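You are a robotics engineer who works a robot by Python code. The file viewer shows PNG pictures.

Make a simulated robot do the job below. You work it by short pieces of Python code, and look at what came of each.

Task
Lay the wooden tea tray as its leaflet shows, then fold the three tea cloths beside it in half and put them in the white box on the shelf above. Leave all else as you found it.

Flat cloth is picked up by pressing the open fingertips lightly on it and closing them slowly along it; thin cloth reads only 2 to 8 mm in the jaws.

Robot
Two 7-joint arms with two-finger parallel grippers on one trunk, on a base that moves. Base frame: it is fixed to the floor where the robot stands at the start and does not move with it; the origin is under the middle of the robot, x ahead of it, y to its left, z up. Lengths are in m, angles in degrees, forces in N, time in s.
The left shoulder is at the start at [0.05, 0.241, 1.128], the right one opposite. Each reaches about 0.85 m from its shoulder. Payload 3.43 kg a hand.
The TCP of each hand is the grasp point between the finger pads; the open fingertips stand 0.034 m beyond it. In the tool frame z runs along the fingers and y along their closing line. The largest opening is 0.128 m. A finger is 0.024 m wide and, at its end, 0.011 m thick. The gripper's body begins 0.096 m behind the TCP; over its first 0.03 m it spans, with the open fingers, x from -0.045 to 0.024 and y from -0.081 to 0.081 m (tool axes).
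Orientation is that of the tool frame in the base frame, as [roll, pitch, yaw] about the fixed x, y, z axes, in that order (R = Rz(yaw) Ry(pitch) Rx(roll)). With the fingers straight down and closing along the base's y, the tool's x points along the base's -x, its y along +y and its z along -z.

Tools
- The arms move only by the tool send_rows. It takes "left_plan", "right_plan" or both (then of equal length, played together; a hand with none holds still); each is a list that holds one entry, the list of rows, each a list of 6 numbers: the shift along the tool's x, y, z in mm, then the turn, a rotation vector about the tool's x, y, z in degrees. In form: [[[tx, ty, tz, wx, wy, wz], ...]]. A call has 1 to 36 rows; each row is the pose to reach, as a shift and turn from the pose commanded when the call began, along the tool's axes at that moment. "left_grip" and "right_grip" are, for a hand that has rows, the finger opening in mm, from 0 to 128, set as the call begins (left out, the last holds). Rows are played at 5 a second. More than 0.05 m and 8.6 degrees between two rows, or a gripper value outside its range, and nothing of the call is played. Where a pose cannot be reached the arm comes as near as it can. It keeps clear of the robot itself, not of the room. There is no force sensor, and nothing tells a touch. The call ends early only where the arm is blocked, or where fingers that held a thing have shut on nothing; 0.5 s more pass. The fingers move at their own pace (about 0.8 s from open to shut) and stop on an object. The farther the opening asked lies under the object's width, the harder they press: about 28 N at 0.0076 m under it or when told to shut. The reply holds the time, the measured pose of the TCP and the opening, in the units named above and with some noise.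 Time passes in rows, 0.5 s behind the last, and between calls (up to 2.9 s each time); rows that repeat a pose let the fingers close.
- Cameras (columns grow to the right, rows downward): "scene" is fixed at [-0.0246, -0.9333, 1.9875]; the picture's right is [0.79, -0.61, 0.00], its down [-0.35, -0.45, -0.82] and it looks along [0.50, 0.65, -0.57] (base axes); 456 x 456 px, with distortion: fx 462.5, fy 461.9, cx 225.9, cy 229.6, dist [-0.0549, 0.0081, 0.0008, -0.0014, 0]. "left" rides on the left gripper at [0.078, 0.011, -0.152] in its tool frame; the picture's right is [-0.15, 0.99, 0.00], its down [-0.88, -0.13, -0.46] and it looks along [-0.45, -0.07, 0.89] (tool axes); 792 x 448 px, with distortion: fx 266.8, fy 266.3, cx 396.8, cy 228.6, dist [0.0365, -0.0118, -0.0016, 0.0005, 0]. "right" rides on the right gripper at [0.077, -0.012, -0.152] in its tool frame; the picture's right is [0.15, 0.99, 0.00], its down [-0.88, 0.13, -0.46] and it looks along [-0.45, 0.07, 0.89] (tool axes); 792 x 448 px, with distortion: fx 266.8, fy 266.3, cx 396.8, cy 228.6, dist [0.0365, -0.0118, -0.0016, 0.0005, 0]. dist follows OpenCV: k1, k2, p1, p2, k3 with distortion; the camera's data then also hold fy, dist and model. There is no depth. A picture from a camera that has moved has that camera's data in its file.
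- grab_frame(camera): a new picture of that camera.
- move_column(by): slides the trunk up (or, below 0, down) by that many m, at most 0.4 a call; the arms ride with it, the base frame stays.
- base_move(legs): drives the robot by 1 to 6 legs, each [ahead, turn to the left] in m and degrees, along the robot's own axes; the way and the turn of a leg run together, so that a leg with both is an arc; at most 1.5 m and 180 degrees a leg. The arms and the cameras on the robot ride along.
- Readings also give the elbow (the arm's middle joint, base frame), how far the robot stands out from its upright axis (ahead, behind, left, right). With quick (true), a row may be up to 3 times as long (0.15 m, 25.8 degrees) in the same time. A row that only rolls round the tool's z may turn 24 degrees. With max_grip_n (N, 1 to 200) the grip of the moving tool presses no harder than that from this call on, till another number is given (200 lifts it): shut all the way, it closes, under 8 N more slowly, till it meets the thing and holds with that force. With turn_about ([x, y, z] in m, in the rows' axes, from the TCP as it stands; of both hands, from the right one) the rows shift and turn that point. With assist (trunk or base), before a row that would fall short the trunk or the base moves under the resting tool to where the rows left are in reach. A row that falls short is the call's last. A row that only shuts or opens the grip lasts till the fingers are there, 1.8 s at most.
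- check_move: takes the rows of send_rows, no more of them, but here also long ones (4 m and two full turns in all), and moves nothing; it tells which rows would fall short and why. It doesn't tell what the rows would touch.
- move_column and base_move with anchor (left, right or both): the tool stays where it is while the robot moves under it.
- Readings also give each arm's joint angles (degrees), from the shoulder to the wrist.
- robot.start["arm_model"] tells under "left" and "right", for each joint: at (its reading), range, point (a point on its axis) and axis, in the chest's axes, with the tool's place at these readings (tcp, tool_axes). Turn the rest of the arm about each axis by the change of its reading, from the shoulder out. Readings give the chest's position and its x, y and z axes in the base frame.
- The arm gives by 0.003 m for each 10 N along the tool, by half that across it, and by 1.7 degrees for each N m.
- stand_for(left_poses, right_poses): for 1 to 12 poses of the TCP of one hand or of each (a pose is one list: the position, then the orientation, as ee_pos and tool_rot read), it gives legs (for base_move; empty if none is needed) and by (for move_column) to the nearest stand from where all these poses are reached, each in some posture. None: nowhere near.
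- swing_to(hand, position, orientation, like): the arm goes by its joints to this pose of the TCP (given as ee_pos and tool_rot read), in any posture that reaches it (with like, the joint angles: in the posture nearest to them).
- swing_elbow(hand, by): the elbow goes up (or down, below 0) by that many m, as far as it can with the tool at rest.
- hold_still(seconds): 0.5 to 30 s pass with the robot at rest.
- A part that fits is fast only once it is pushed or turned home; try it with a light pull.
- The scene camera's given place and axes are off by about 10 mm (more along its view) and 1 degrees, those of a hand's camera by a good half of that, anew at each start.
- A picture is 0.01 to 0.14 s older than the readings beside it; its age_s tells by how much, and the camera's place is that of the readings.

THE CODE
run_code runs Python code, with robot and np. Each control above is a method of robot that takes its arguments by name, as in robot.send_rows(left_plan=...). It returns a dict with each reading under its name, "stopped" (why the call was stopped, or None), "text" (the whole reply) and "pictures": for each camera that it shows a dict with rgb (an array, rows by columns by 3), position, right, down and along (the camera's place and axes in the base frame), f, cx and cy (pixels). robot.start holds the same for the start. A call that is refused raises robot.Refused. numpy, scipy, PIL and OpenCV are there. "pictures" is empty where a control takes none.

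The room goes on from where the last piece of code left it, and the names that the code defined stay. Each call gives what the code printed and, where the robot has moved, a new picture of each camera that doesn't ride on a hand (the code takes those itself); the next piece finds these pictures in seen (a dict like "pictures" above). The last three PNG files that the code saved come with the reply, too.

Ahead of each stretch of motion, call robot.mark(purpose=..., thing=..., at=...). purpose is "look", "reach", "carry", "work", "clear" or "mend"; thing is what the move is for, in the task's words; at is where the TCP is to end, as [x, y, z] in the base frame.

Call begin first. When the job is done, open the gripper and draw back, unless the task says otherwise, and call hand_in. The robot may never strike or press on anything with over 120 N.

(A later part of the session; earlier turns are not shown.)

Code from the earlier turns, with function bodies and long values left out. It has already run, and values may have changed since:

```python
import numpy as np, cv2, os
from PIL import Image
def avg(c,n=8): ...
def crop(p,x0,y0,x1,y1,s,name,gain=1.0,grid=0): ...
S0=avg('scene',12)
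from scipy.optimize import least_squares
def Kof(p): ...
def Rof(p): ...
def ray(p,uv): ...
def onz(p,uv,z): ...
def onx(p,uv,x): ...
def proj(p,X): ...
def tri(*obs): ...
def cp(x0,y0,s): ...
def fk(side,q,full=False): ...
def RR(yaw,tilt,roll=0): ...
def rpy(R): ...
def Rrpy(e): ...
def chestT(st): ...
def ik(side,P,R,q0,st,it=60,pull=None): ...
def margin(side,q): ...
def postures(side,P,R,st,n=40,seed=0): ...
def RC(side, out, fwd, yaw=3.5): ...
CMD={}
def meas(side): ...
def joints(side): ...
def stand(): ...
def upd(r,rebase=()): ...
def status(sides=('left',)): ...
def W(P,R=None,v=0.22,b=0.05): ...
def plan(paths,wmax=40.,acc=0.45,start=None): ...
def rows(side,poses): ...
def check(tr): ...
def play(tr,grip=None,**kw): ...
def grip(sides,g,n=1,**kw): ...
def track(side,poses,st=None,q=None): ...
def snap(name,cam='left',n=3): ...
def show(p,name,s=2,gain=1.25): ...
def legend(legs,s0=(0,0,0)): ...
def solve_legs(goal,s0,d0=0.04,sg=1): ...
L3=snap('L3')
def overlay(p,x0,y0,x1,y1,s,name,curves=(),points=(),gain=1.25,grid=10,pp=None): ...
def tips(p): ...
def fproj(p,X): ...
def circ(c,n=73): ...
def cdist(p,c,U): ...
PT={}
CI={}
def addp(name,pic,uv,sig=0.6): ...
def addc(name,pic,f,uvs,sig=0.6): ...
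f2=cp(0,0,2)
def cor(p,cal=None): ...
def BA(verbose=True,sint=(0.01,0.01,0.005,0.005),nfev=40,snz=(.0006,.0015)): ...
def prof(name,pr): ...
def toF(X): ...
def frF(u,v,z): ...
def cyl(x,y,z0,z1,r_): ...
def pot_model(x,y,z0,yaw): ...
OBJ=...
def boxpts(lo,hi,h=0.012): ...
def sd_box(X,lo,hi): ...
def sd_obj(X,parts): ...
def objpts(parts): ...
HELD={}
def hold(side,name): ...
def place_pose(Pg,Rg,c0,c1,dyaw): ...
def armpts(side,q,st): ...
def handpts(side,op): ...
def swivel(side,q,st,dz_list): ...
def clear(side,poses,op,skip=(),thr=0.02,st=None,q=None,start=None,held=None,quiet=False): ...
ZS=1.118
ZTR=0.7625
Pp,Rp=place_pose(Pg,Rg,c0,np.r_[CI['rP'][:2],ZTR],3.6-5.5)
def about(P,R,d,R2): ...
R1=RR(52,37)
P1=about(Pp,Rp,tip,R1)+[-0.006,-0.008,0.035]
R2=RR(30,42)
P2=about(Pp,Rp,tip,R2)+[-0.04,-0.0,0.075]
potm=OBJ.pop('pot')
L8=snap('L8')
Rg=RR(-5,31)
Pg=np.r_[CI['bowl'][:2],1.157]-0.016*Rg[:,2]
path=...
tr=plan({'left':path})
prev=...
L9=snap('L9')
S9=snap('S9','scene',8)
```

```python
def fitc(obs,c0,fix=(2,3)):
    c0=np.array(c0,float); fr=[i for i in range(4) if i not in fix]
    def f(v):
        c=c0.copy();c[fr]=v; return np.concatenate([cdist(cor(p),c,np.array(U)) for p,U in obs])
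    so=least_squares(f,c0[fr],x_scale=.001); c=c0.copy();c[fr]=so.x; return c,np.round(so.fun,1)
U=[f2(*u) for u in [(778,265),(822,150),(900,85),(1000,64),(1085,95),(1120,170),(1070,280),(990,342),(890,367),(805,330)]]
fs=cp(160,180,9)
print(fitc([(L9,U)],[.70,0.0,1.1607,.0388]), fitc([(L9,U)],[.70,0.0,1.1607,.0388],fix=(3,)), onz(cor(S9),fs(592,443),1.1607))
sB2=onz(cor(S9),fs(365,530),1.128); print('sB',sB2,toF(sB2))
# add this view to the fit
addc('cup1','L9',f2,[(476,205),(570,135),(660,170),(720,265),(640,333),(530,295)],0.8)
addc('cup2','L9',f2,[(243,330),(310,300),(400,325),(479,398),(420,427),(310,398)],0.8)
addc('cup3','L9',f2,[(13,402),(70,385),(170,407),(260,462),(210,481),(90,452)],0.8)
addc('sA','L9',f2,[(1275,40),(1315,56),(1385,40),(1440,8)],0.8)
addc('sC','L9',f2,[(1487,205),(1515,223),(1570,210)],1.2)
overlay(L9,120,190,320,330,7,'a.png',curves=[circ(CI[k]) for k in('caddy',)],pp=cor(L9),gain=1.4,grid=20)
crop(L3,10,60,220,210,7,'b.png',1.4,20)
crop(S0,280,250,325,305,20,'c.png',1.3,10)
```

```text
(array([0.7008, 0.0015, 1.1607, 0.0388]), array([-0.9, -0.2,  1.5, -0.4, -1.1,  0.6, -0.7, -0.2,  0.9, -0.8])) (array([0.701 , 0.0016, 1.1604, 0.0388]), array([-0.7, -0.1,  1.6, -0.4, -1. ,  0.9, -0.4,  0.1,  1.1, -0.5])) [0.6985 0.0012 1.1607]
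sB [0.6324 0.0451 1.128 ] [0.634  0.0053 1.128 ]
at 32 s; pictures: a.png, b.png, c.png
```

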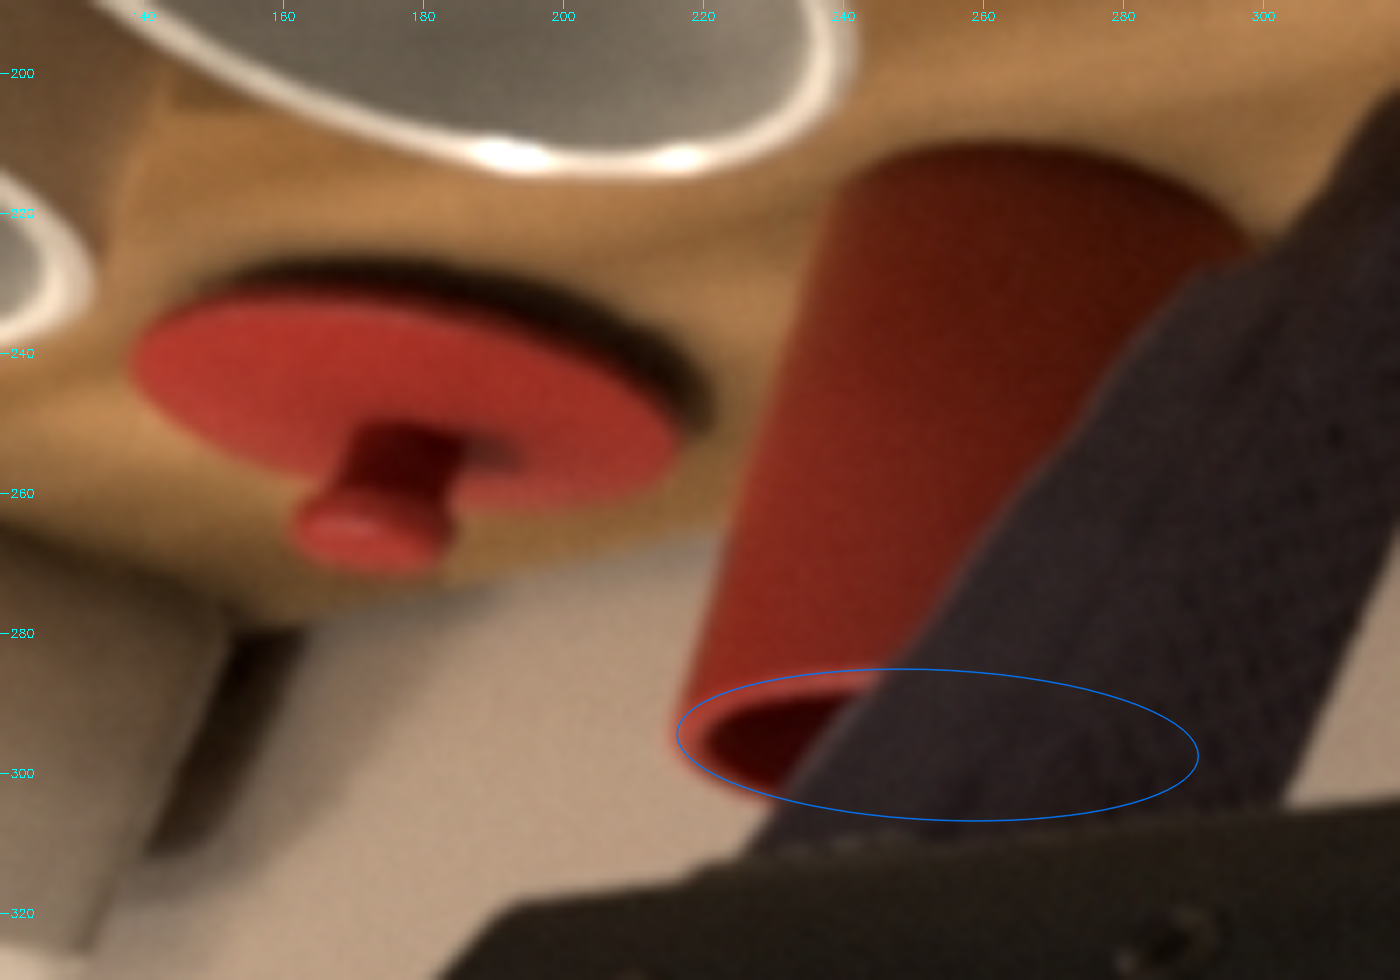

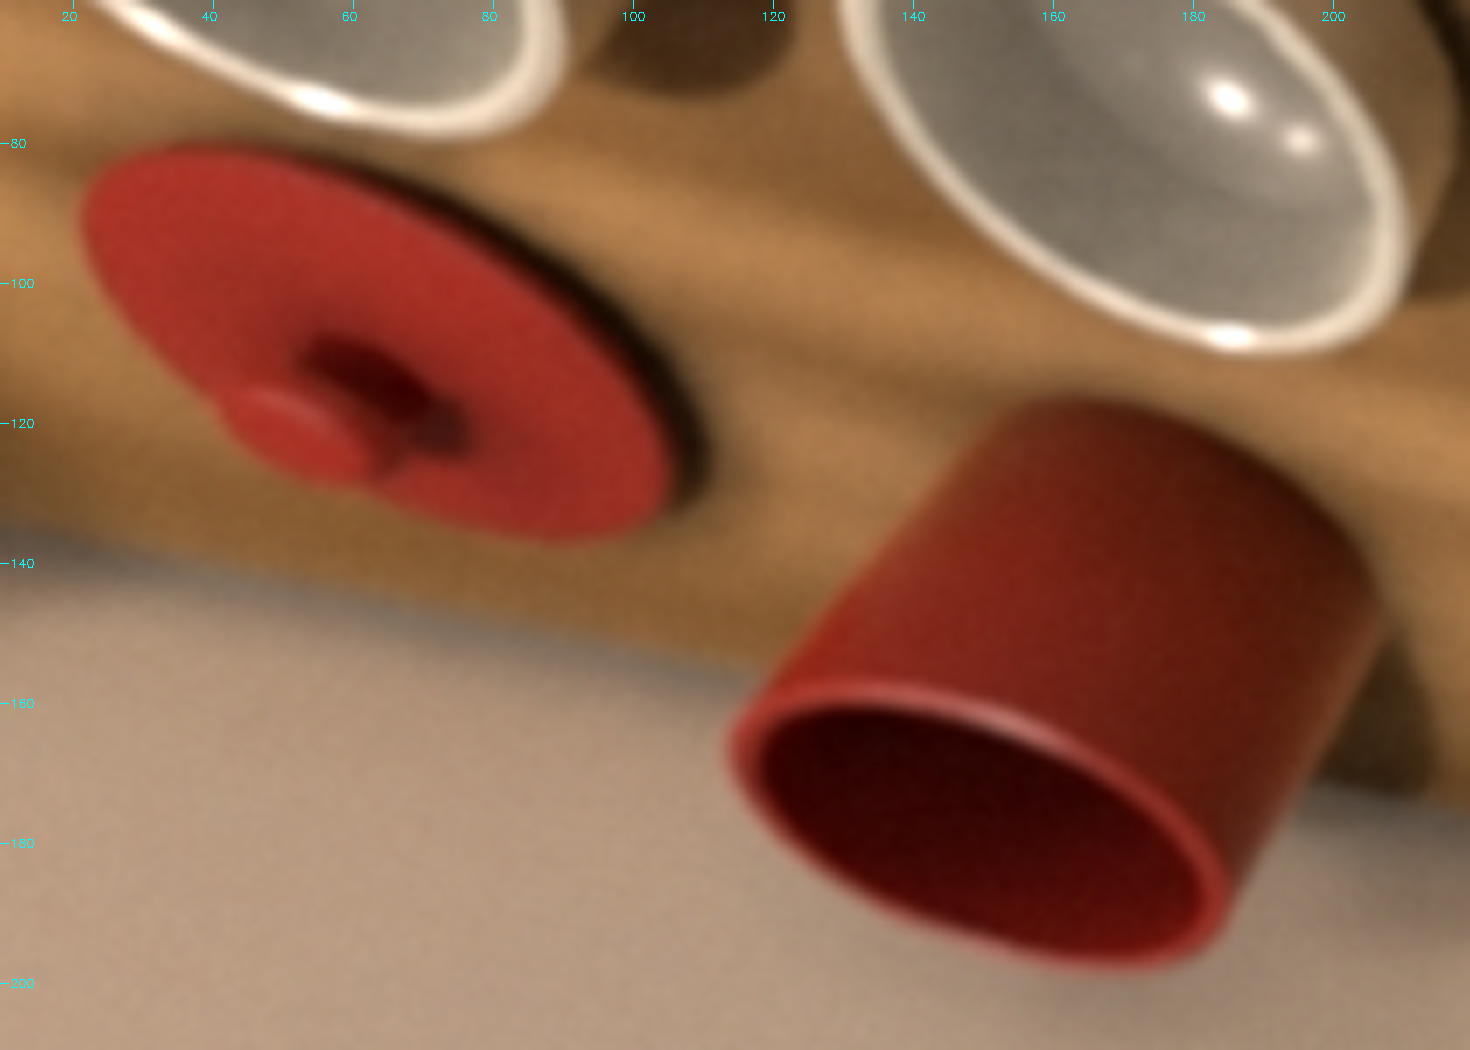

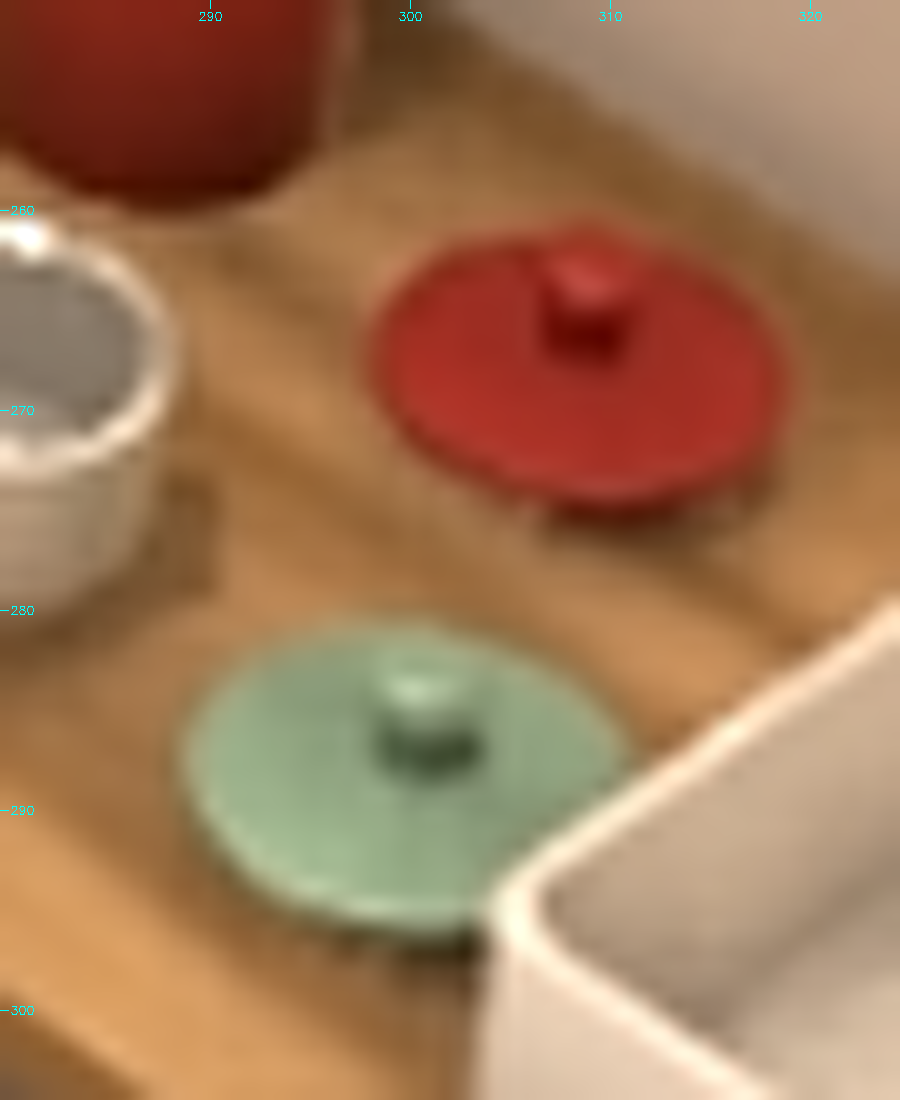

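```python
fj=cp(120,190,7);fk_=cp(10,60,7);fm=cp(280,250,20)
addc('caddy','L9',fj,[(690,735),(760,692),(860,683),(760,795)],0.8)
addc('caddy','L3',fk_,[(742,755),(860,692),(1005,718),(1215,900),(1110,962),(900,905)],0.6)
addc('rlid','L3',fk_,[(80,220),(200,150),(400,195),(670,480),(560,545),(150,350)],0.7)
addc('rlid','L9',fj,[(130,360),(290,300),(500,335),(682,445),(560,510),(250,462)],0.7)
addp('rlid','S0',fm(580,366),0.4); CI['rlid']=np.array([.794,-.268,1.128,.03])
addp('rknob','S0',fm(592,268),0.4);addp('rknob','L9',fj(368,535),1);addp('rknob','L3',fk_(295,435),1);PT['rknob']=np.array([.794,-.268,1.148])
BA(False); print({k:CI[k] for k in('rlid','caddy','cup1','cup2','cup3','sA','sC','pot','rB','rT')},PT['rknob'])
cb,_=fitc([(L9,U)],[.70,0.0,CI['bowl'][2],CI['bowl'][3]]); print(cb)
sB2=onz(cor(S9),fs(365,530),1.128)
OBJ['bowl']=[cyl(*cb[:2],ZS+.015,1.161,.0405),cyl(*cb[:2],ZS,1.14,.025)]; OBJ['sB']=[cyl(*sB2[:2],ZS,1.128,.029)]
Rg=RR(28,31); Pg=np.r_[cb[:2],1.158]-0.018*Rg[:,2]; Ppre=Pg-0.055*Rg[:,2]
P0=CMD['left'][0]
tr=plan({'left':[W(P0+[0,0,0.07],v=0.13,b=0.025),W(Ppre+[0,0,0.012],Rg,v=0.15,b=0.01),W(Ppre,Rg,v=0.1)]}); tk=clear('left',tr['left'],0.099)
tr2=plan({'left':[W(Pg,Rg,v=0.08)]},start={'left':(Ppre,Rg)}); _=clear('left',tr2['left'],0.099,start=(Ppre,Rg),q=tk[-1][0])
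```

```text
rms 0.6255279714428036 chi2 241.42299496638424
  big ('rL', 'L0') [-0.  -0.1  0.6  0.3  2.3  1.6]
  big ('cup1', 'L9') [ 0.4 -0.5 -2.6  1.5 -0.3 -2.6]
  big ('cup2', 'L9') [-0.1 -0.3 -2.3  0.3 -0.1 -1.7]
  big ('cup3', 'L9') [ 0.8 -0.6 -1.8  0.   0.1 -2.6]
left [-0.2  3.1 -7.1] [0.14 0.42 0.  ] [-0.0032 -0.0017 -0.002   0.0015]
right [ 2.7 -4.3  3.8] [-0.02 -0.27  0.05] [0.0051 0.002  0.0025 0.004 ]
scene [-5.7  3.6  1.1] [-0.05  0.18  0.05] [ 0.0018 -0.0048  0.0002  0.0003]
{'rlid': array([ 0.7959, -0.2656,  1.1278,  0.0302]), 'caddy': array([ 0.7984, -0.1745,  1.189 ,  0.0263]), 'cup1': array([ 0.6797, -0.0735,  1.1593,  0.0252]), 'cup2': array([ 0.6983, -0.1516,  1.1594,  0.0253]), 'cup3': array([ 0.704 , -0.2331,  1.1595,  0.0251]), 'sA': array([0.669 , 0.1037, 1.1281, 0.0285]), 'sC': array([0.7417, 0.2024, 1.1281, 0.0286]), 'pot': array([0.7579, 0.1066, 1.1826, 0.0275]), 'rB': array([0.702 , 0.4757, 0.7627, 0.0355]), 'rT': array([0.6977, 0.5537, 0.7627, 0.0312])} [ 0.7954 -0.266   1.1464]
[0.7005 0.0012 1.161  0.0388]
left 9 rows; ik err 0.0000 margins [48. 48. 59. 41. 73.  9. 72.] q end [ 121.   25.  -88.  103.   90. -105.  100.] elbow [0.49 0.21 1.37]
   near: finger-bowl 14mm@0.5
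left 5 rows; ik err 0.0001 margins [50. 49. 56. 39. 74. 10. 72.] q end [ 115.   28.  -91.  105.   84. -101.  100.] elbow [0.5  0.22 1.34]
   near: finger-bowl 9mm@5, finger-cup1 9mm@4, finger-sB 14mm@5, finger-shelf 19mm@5
at 32 s; pictures: none, as the robot has not moved
```

```python
robot.mark(purpose='mend',thing='bowl',at=Pg.tolist())
play(tr); status()
L10=snap('L10')
edge=np.array([frF(.63,v,ZS) for v in np.linspace(-.3,.22,20)])
overlay(L10,150,0,700,300,2.8,'a.png',curves=[circ(cb),circ([*sB2,.0286]),circ(CI['cup1']),circ(CI['sA']),edge],pp=cor(L10),gain=1.3,grid=20,points=tips(L10))
```

```text
t 34.7 stopped None stand [ 0.1999 -0.1516  1.7479  1.2227]
  left [ 0.6668 -0.0162  1.2209] err mm [-0.5  0.2  0.3] deg [-0.1  0.  -0.1] open 0.0988 q [126.7, 25.5, -94.6, 103.5, 94.3, -100.0, 100.3] elbow [0.471, 0.213, 1.394]
at 35 s; pictures: scene, a.png
```

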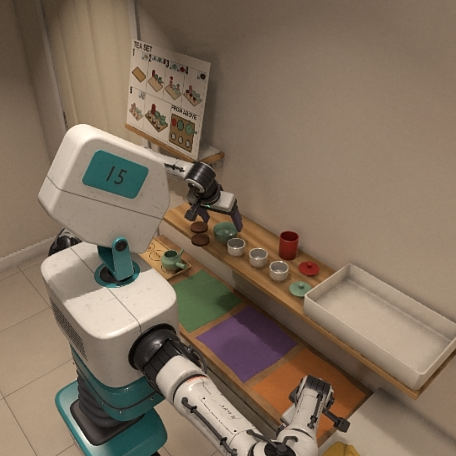

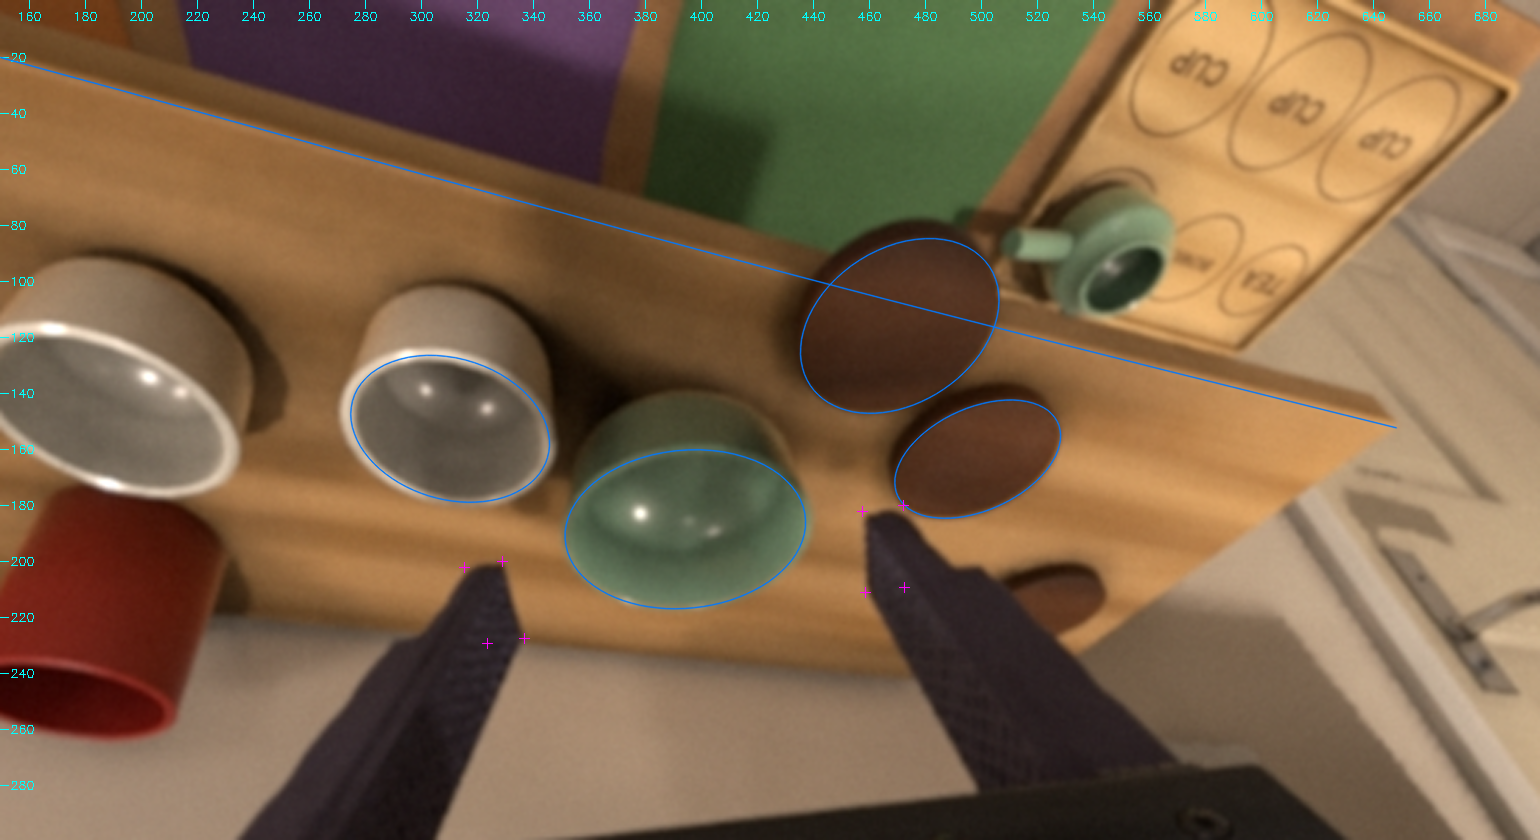

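```python
robot.mark(purpose='reach',thing='bowl',at=Pg.tolist())
play(plan({'left':[W(Pg,Rg,v=0.08)]})); status()
grip(['left'],0,max_grip_n=14); status()
L11=snap('L11')
overlay(L11,200,40,640,320,3.4,'a.png',curves=[circ(cb),circ([*sB2,.0286]),circ(CI['cup1']),circ(CI['sA'])],pp=cor(L11),gain=1.3,grid=20)
_=hold('left','bowl')
Pp,Rp=place_pose(Pg,Rg,np.r_[cb[:2],ZS],np.r_[CI['rB'][:2],ZTR],20)
path=[W(Pg+[0,0,0.06],v=0.13,b=0.03),W(frF(0.62,0.14,1.25),b=0.08),W(frF(0.61,0.42,1.19),RR(35,31),b=0.1),W(frF(0.65,0.45,0.95),Rp,b=0.08),W(Pp+[-0.01,0.0,0.075],Rp,v=0.15)]
tr=plan({'left':path}); tk=clear('left',tr['left'],0.081,thr=0.025); _=check(tr)
s0=tr['left'][-1]; tr2=plan({'left':[W(Pp+[0,0,0.03],Rp,v=0.08,b=0.02),W(Pp,Rp,v=0.05)]},start={'left':s0}); _=clear('left',tr2['left'],0.092,start=s0,q=tk[-1][0])
```

```text
t 36.0 stopped None stand [ 0.1998 -0.1515  1.7479  1.2228]
  left [ 0.6929 -0.0024  1.1732] err mm [ 0.6  0.7 -0.2] deg [-0.2  0.1 -0.1] open 0.0988 q [121.1, 27.5, -98.0, 104.6, 87.9, -95.6, 99.9] elbow [0.483, 0.224, 1.367]
t 37.7 stopped None stand [ 0.1998 -0.1516  1.7479  1.2227]
  left [ 0.6925 -0.0027  1.1732] err mm [ 0.2  0.4 -0.2] deg [-0.2  0.1 -0.1] open 0.0775 q [121.1, 27.4, -97.9, 104.7, 87.9, -95.6, 100.0] elbow [0.483, 0.224, 1.367]
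left 23 rows; ik err 0.0001 margins [35. 49. 17. 26. 70.  8. 72.] q end [ 102.   73. -130.   84.   63.  -48.   74.] elbow [0.34 0.39 1.23]
   near: held-shelf 3mm@0.5, held-cup1 9mm@0.5, finger-cup1 12mm@0.5, held-sB 15mm@0.5, finger-sB 19mm@0.5, finger-shelf 23mm@0.5
check: every row is in reach
left 7 rows; ik err 0.0001 margins [ 68.  74.  15.  60. 101.  67.  91.] q end [  90.   65. -132.   74.   62.  -37.   81.] elbow [0.38 0.37 1.21]
   near: held-board 4mm@7, finger-pot 9mm@7, held-trayB 13mm@7, finger-trayB 16mm@7, held-pot 18mm@6
at 38 s; pictures: scene, a.png
```

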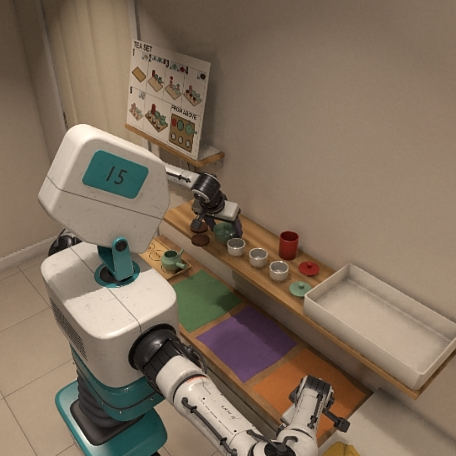

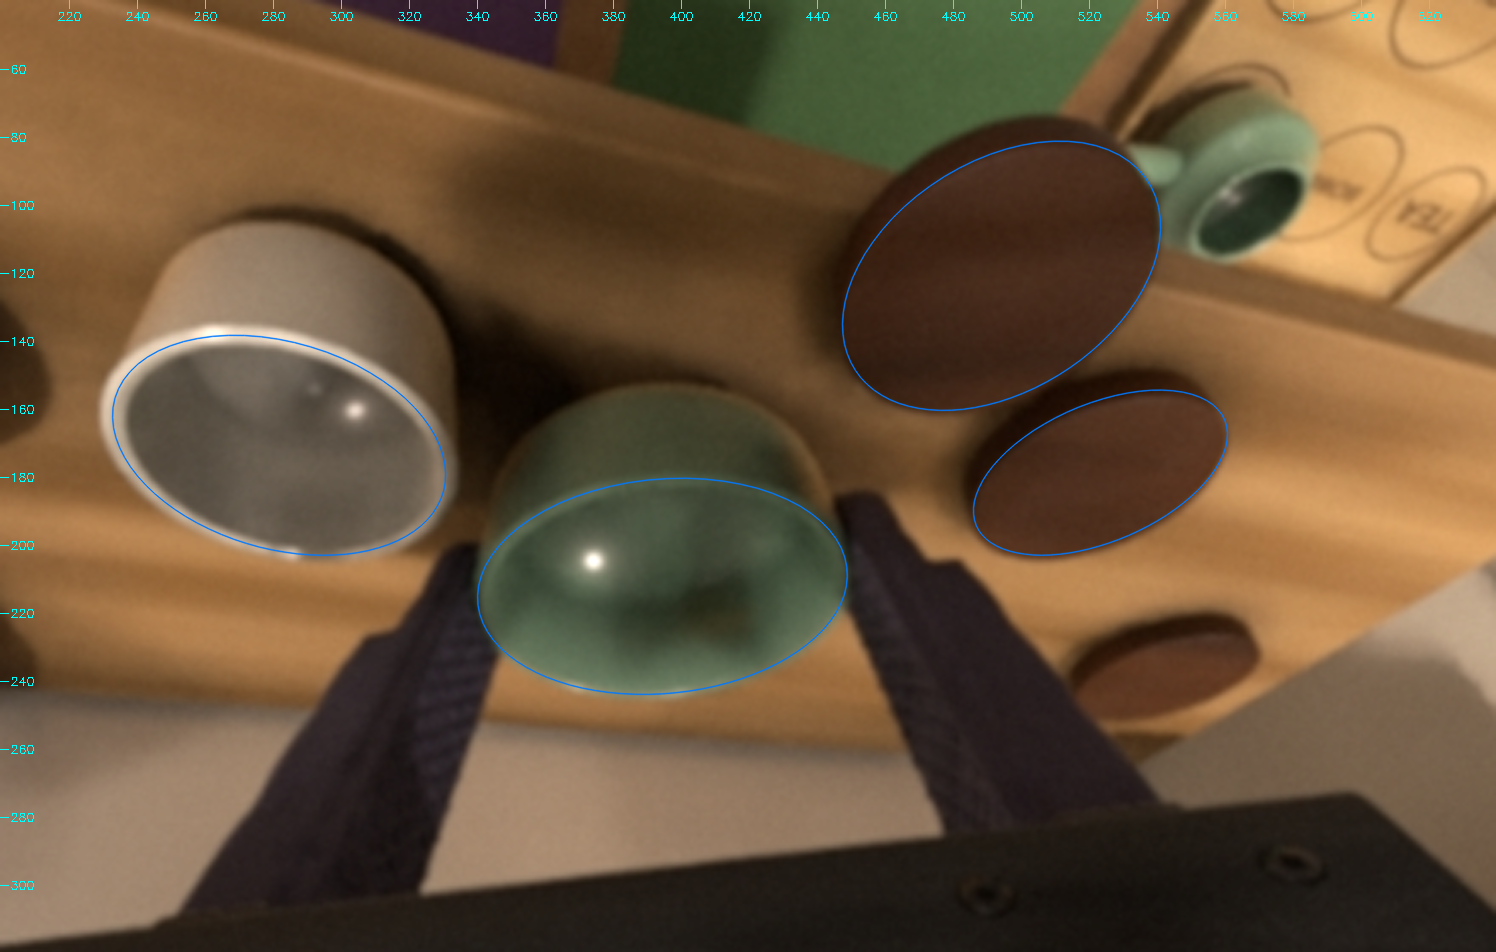

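```python
robot.mark(purpose='carry',thing='bowl',at=Pp.tolist())
play(tr); status()
def inhand(c,Pg,Rg):
    P,R=CMD['left']; return (circ(c)-Pg)@Rg@R.T+P
L12=snap('L12')
overlay(L12,150,0,640,320,3,'a.png',curves=[circ(CI[k]) for k in CI if k in('rT','rB','rP','rL','rM','rR')]+[inhand(cb,Pg,Rg),circ([*CI['rP'][:2],ZTR+CI['pot'][2]-ZS,.0274])],pp=cor(L12),gain=1.2,grid=20)
```

```text
t 42.8 stopped None stand [ 0.1998 -0.1514  1.7536  1.222 ]
  left [0.6853 0.4691 0.8922] err mm [-0.5  0.3 -0.7] deg [ 0.3 -0.1 -0. ] open 0.0775 q [98.7, 74.3, -125.1, 84.5, 61.6, -49.5, 73.5] elbow [0.333, 0.388, 1.226]
at 43 s; pictures: scene, a.png
```

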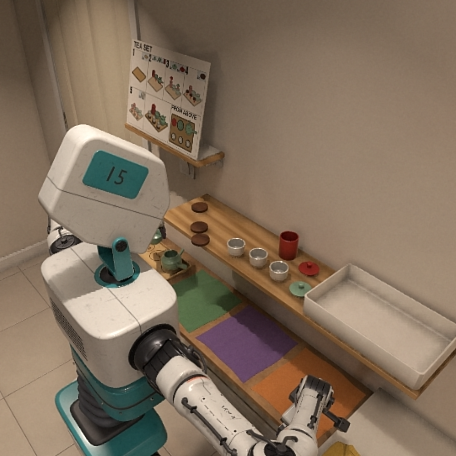

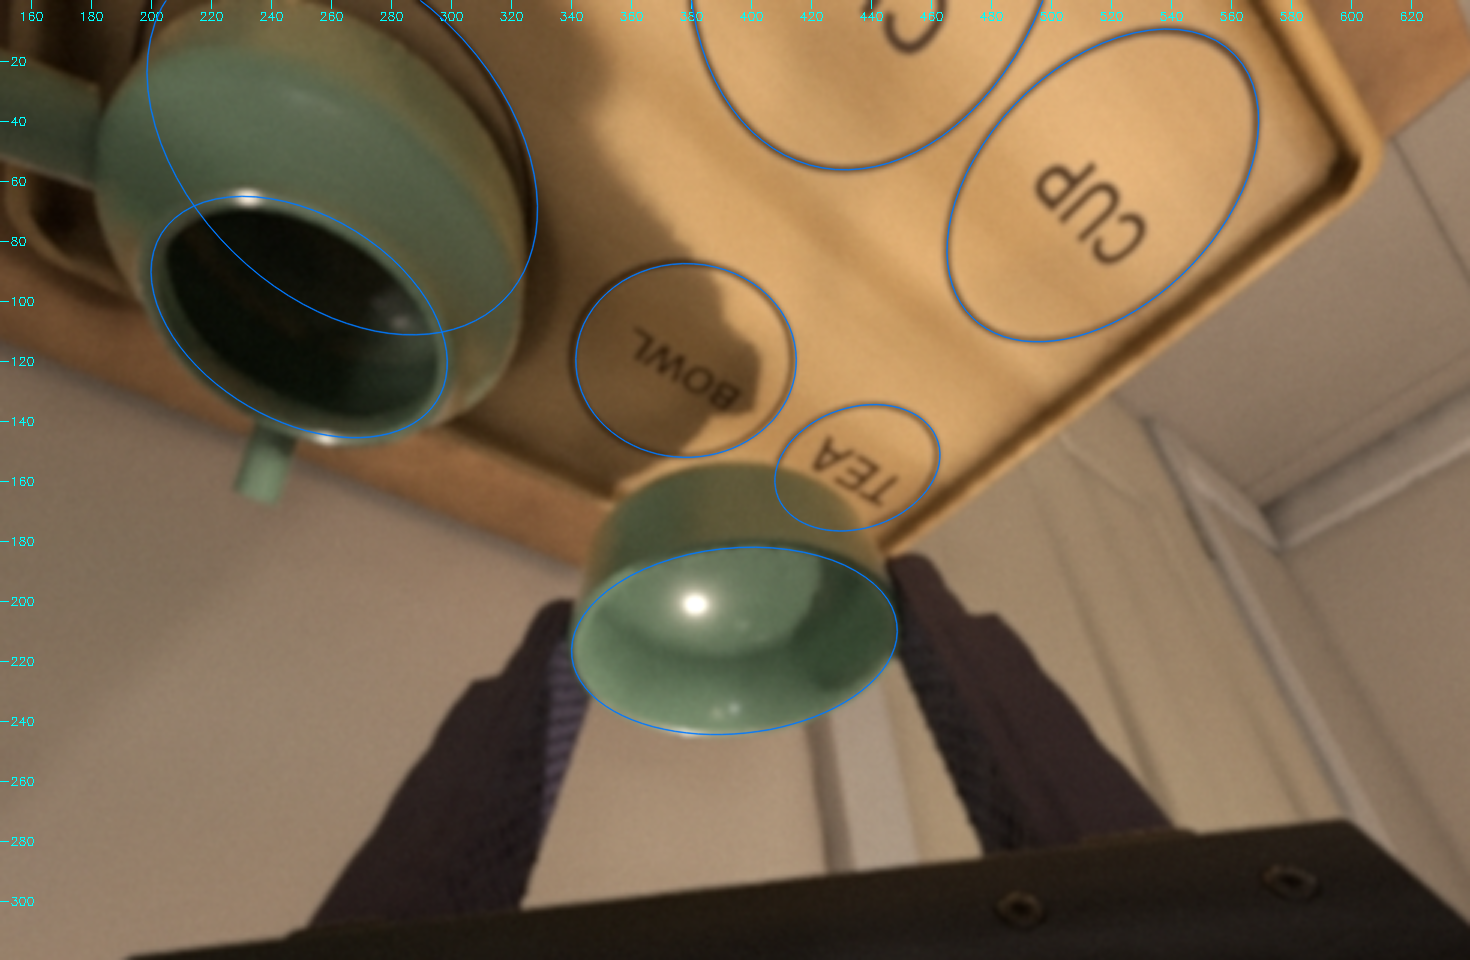

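```python
play(plan({'left':[W(Pp+[0,0,0.03],Rp,v=0.08,b=0.02),W(Pp,Rp,v=0.05)]})); status()
robot.mark(purpose='clear',thing='bowl',at=Pp.tolist())
grip(['left'],92); status(); HELD.pop('left')
OBJ['bowl']=[cyl(*CI['rB'][:2],ZTR+.015,ZTR+.043,.0405),cyl(*CI['rB'][:2],ZTR,ZTR+.02,.025)]
RINGS=lambda:[circ(CI[k]) for k in('rT','rB','rP','rL','rM','rR')]
L13=snap('L13'); overlay(L13,150,0,640,320,3,'a.png',curves=RINGS()+[circ([*CI['rB'][:2],ZTR+cb[2]-ZS,cb[3]])],pp=cor(L13),gain=1.2,grid=20)
cc=CI['caddy'].copy(); OBJ['caddy']=[cyl(*cc[:2],ZS,1.189,.0278)]
Rg=RR(-18,31); Pg=np.r_[cc[:2],1.172]-0.018*Rg[:,2]; Ppre=Pg-0.06*Rg[:,2]
P0,R0_=CMD['left']
path=[W(P0+[-0.012,-0.005,0.06],v=0.1,b=0.025),W(frF(0.64,0.43,1.0),RR(35,31),b=0.08),W(frF(0.61,0.36,1.24),RR(20,31),b=0.1),W(frF(0.67,0.0,1.275),RR(-5,31),b=0.1),W(Ppre,Rg)]
tr=plan({'left':path}); tk=clear('left',tr['left'],0.092,thr=0.025); _=check(tr)
tr2=plan({'left':[W(Pg,Rg,v=0.08)]},start={'left':(Ppre,Rg)}); _=clear('left',tr2['left'],0.076,start=(Ppre,Rg),q=tk[-1][0])
```

```text
t 44.5 stopped None stand [ 0.1997 -0.1517  1.7536  1.2221]
  left [0.6958 0.4691 0.8183] err mm [-0.   0.3  0.4] deg [-0.1 -0.1  0. ] open 0.0775 q [85.9, 66.0, -125.1, 73.8, 61.1, -38.7, 79.5] elbow [0.374, 0.372, 1.201]
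t 45.2 stopped None stand [ 0.1998 -0.1516  1.7479  1.222 ]
  left [0.6957 0.4688 0.8171] err mm [-0.1 -0.  -0.8] deg [-0.1 -0.1 -0.1] open 0.0925 q [85.8, 65.9, -125.1, 73.8, 60.9, -38.6, 79.7] elbow [0.374, 0.372, 1.2]
left 27 rows; ik err 0.0002 margins [40. 33. 22. 32. 67. 11. 93.] q end [118.  10. -89.  76.  93. -82.  48.] elbow [0.51 0.14 1.37]
   near: finger-bowl 4mm@1.5, finger-pot 10mm@0.5, finger-trayB 19mm@0.5
check: every row is in reach
left 5 rows; ik err 0.0001 margins [ 52.  31.  55.  68.  72.  34. 124.] q end [113.   8. -92.  73.  89. -76.  47.] elbow [0.53 0.12 1.34]
   near: finger-caddy 10mm@5
at 45 s; pictures: scene, a.png
```

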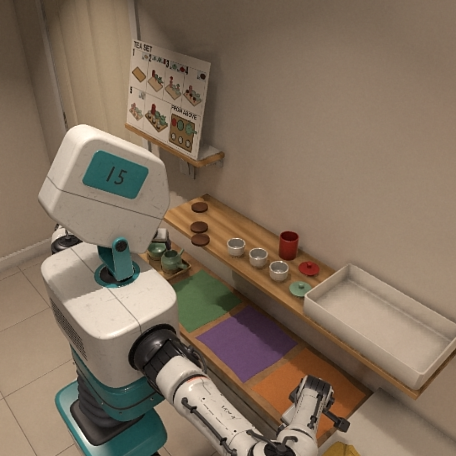

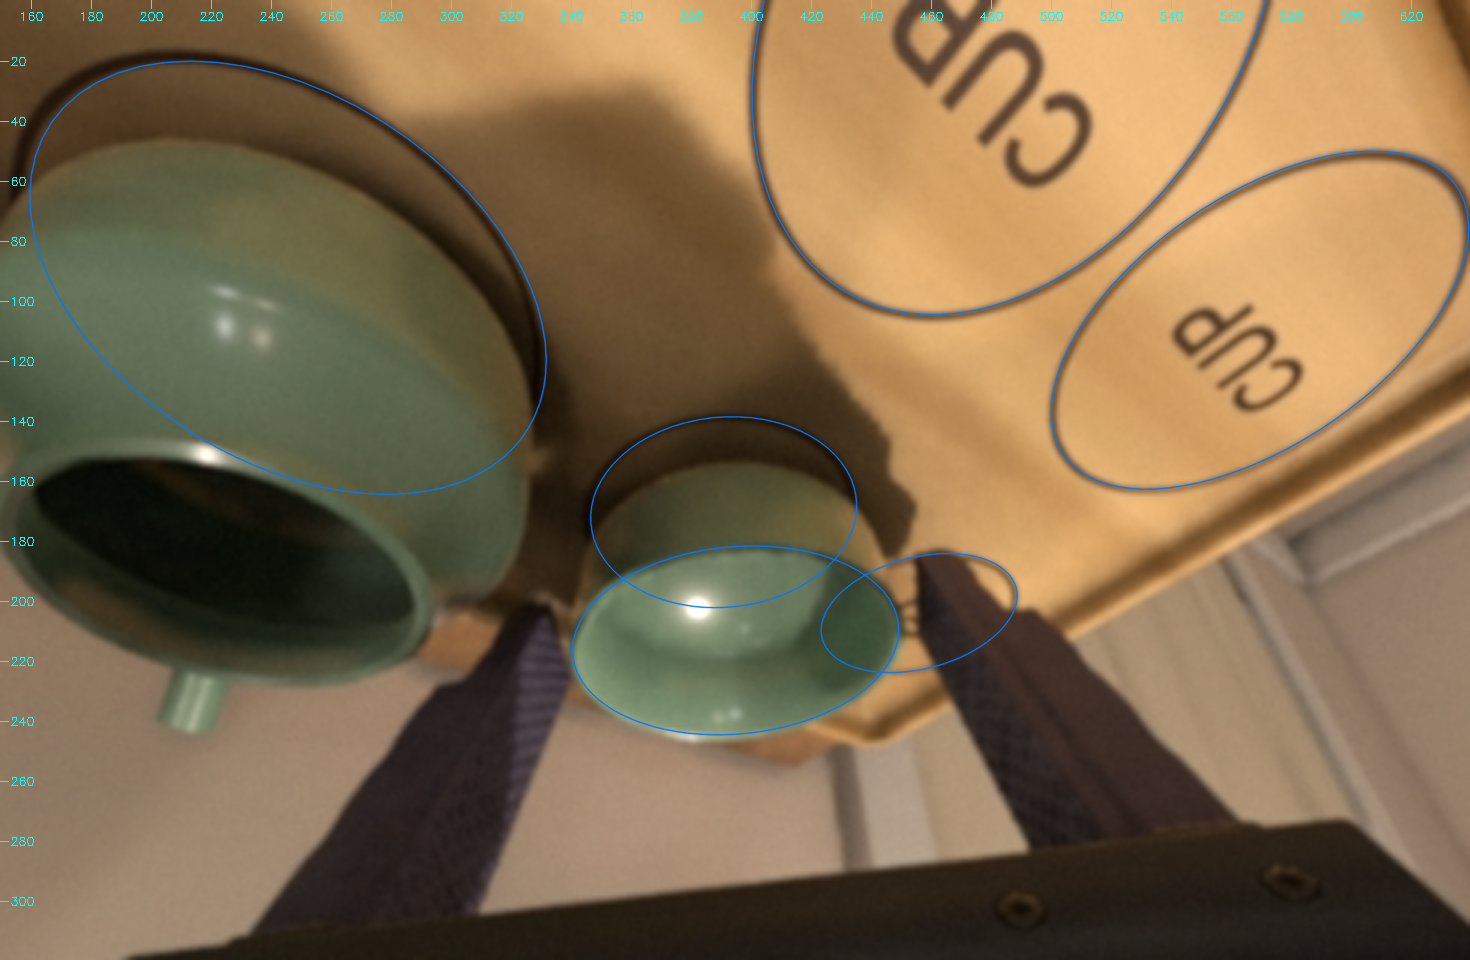

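```python
def back(R): d=-R[:,2].copy(); d[2]=0; return d/np.linalg.norm(d)
path[0]=W(P0+0.012*back(R0_)+[0,0,0.065],v=0.1,b=0.025)
tr=plan({'left':path}); tk=clear('left',tr['left'],0.092,thr=0.025)
robot.mark(purpose='reach',thing='tea caddy',at=Pg.tolist())
play(tr); status()
def models(): return [circ(CI[k]) for k in('cup1','cup2','cup3','caddy','rlid','sA','sC')]+[circ([*sB2,.0286])]
L14=snap('L14'); overlay(L14,0,0,792,320,2,'a.png',curves=models(),pp=cor(L14),gain=1.3,grid=20,points=[PT['rknob']])
overlay(L14,140,100,440,280,5,'b.png',curves=[circ(CI['rlid'])],pp=cor(L14),gain=1.3,grid=20)
```

```text
left 27 rows; ik err 0.0001 margins [39. 33. 22. 32. 66. 11. 93.] q end [118.  10. -89.  76.  93. -82.  48.] elbow [0.51 0.14 1.37]
   near: finger-bowl 6mm@1.5, finger-pot 10mm@0.5, finger-trayB 19mm@0.5
t 51.1 stopped None stand [ 0.1998 -0.1515  1.7479  1.2223]
  left [ 0.7601 -0.1619  1.239 ] err mm [-0.1  0.2  0.1] deg [-0.1  0.1  0.3] open 0.0925 q [116.8, 10.4, -86.8, 75.7, 91.1, -83.0, 48.2] elbow [0.516, 0.136, 1.362]
at 51 s; pictures: scene, a.png, b.png
```

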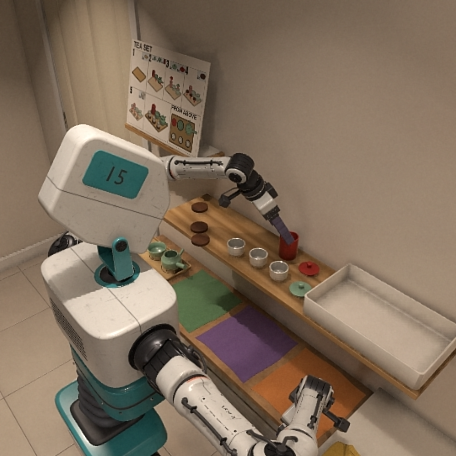

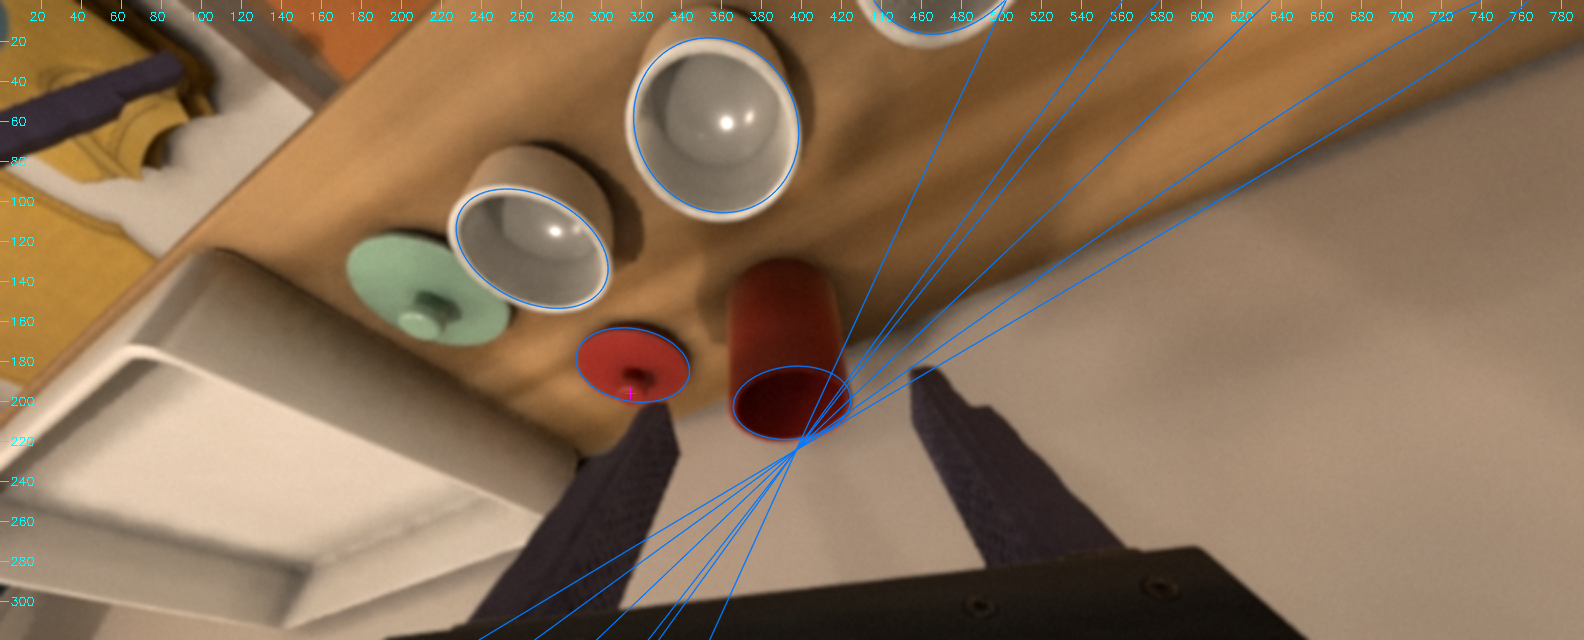

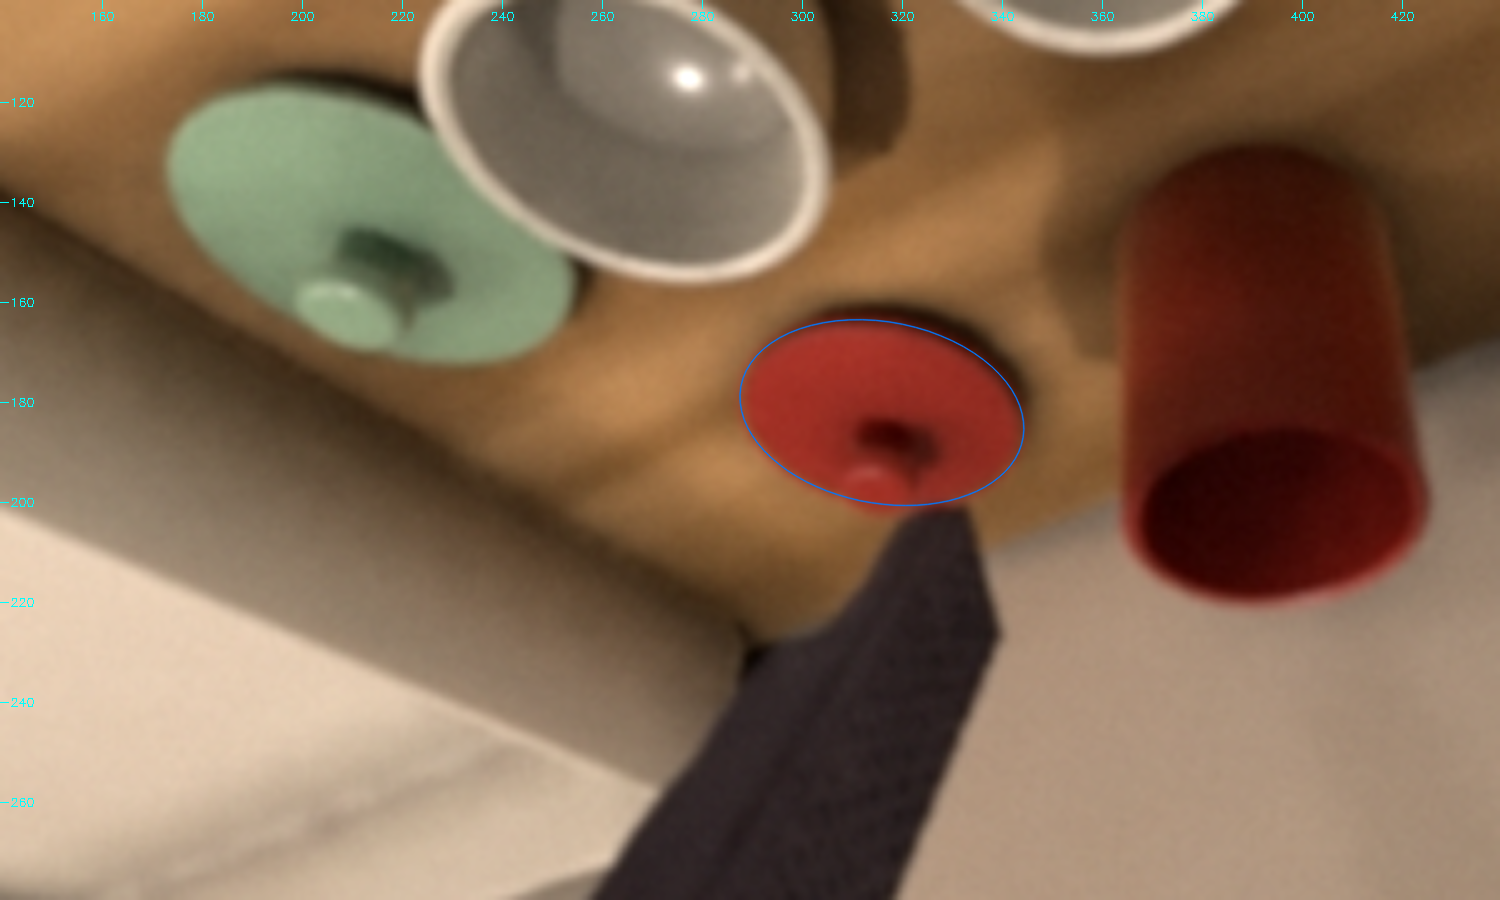

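```python
def overlay(p,x0,y0,x1,y1,s,name,curves=(),points=(),gain=1.25,grid=20,pp=None):
    crop(p,x0,y0,x1,y1,s,name,gain,grid); a=np.array(Image.open(name)); pp=pp or cor(p)
    f=lambda U:((U-[x0,y0]+.5)*s-.5)
    def ok(X):
        c=(np.atleast_2d(X)-pp['position'])@Rof(pp); return (c[:,2]>0.02)&(np.hypot(c[:,0],c[:,1])<1.8*c[:,2])
    for C in curves:
        U=np.round(f(fproj(pp,C))*8); g=ok(C)
        for i in range(len(U)-1):
            if g[i] and g[i+1]: cv2.line(a,tuple(int(t) for t in U[i]),tuple(int(t) for t in U[i+1]),(0,120,255),1,cv2.LINE_AA,3)
    for X in points:
        if ok(X)[0]: U=f(fproj(pp,X))[0]; cv2.drawMarker(a,tuple(int(round(t)) for t in U),(255,0,255),cv2.MARKER_CROSS,11,1)
    Image.fromarray(a).save(name)
fn=cp(140,100,5)
Ug=[fn(*u) for u in [(167,168),(290,87),(400,108),(575,290),(470,367),(230,260),(540,345)]]
Us=[fm(*u) for u in [(182,765),(400,622),(625,750),(410,925),(250,665),(260,875)]]
print('glid',fitc([(L14,Ug),(S0,Us)],[.715,-.312,1.128,.032],fix=()),fitc([(L14,Ug),(S0,Us)],[.715,-.312,1.128,.032],fix=(2,)))
print('gknob',tri((cor(L14),fn(345,317)),(cor(S0),fm(425,678))))
print('rknob',tri((cor(L14),fn(874,490)),(cor(L9),fj(368,540)),(cor(L3),fk_(295,437)),(cor(S0),fm(592,268))))
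robot.mark(purpose='reach',thing='tea caddy',at=Pg.tolist())
play(plan({'left':[W(Pg,Rg,v=0.08)]}),76); status()
grip(['left'],0,max_grip_n=14); status()
L15=snap('L15'); overlay(L15,60,60,560,320,3,'a.png',curves=models(),gain=1.3)
_=hold('left','caddy')
Pp,Rp=place_pose(Pg,Rg,np.r_[cc[:2],ZS],np.r_[CI['rT'][:2],ZTR],18+48)
path=[W(Pg+[-0.005,0,0.08],v=0.15,b=0.03),W(frF(0.66,0.02,1.28),RR(5,31),b=0.1),W(frF(0.61,0.40,1.24),RR(30,31),b=0.12),W(frF(0.66,0.51,1.0),Rp,b=0.08),W(Pp+[-0.005,0.003,0.07],Rp,v=0.15)]
tr=plan({'left':path}); tk=clear('left',tr['left'],0.056,thr=0.025); _=check(tr)
s0=tr['left'][-1]; tr2=plan({'left':[W(Pp+[0,0,0.04],Rp,v=0.08,b=0.02),W(Pp,Rp,v=0.05)]},start={'left':s0}); _=clear('left',tr2['left'],0.068,start=s0,q=tk[-1][0])
```

```text
glid (array([ 0.714 , -0.3123,  1.1278,  0.0312]), array([ 0.5, -0.1,  0.3, -0.5,  1.2, -1.3,  0.1,  0.1,  0. , -0.3, -0.2, -0.4, -0.1])) (array([ 0.714 , -0.3122,  1.128 ,  0.0312]), array([ 0.5, -0.1,  0.3, -0.4,  1.2, -1.3,  0.1,  0.1, -0. , -0.3, -0.1, -0.5, -0. ]))
gknob (array([ 0.7129, -0.3138,  1.1474]), [array([-0.4, -0.7]), array([ 0.2, -0.2])])
rknob (array([ 0.7957, -0.2662,  1.1471]), [array([ 0.2, -0.4]), array([-0.8,  0.4]), array([ 0.5, -0.3]), array([ 0.2, -0.1])])
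t 52.8 stopped None stand [ 0.1998 -0.1515  1.7479  1.2221]
  left [ 0.7899 -0.1712  1.1877] err mm [0.3 0.4 0.3] deg [-0.1  0.2 -0.1] open 0.075 q [111.7, 8.2, -90.3, 72.5, 87.8, -77.3, 46.7] elbow [0.529, 0.124, 1.337]
t 54.0 stopped None stand [ 0.1998 -0.1515  1.7479  1.2221]
  left [ 0.79   -0.1712  1.1877] err mm [0.4 0.4 0.3] deg [-0.1  0.2 -0.1] open 0.0553 q [111.7, 8.2, -90.3, 72.5, 87.7, -77.3, 46.8] elbow [0.529, 0.124, 1.337]
left 29 rows; ik err 0.0001 margins [ 39.  29.  25.  32.  68.   9. 108.] q end [  95.   74. -122.   67.   76.  -44.   53.] elbow [0.34 0.39 1.22]
   near: held-shelf 3mm@0.5, finger-wall 25mm@0.5, body-wall 45mm@0.5
check: every row is in reach
left 7 rows; ik err 0.0001 margins [ 75.  74.  24.  57.  84.  72. 116.] q end [  84.   66. -123.   59.   80.  -33.   56.] elbow [0.37 0.37 1.2 ]
   near: held-trayL 4mm@5.5, held-board 5mm@7, finger-bowl 8mm@7, held-bowl 10mm@5
at 54 s; pictures: scene, a.png
```

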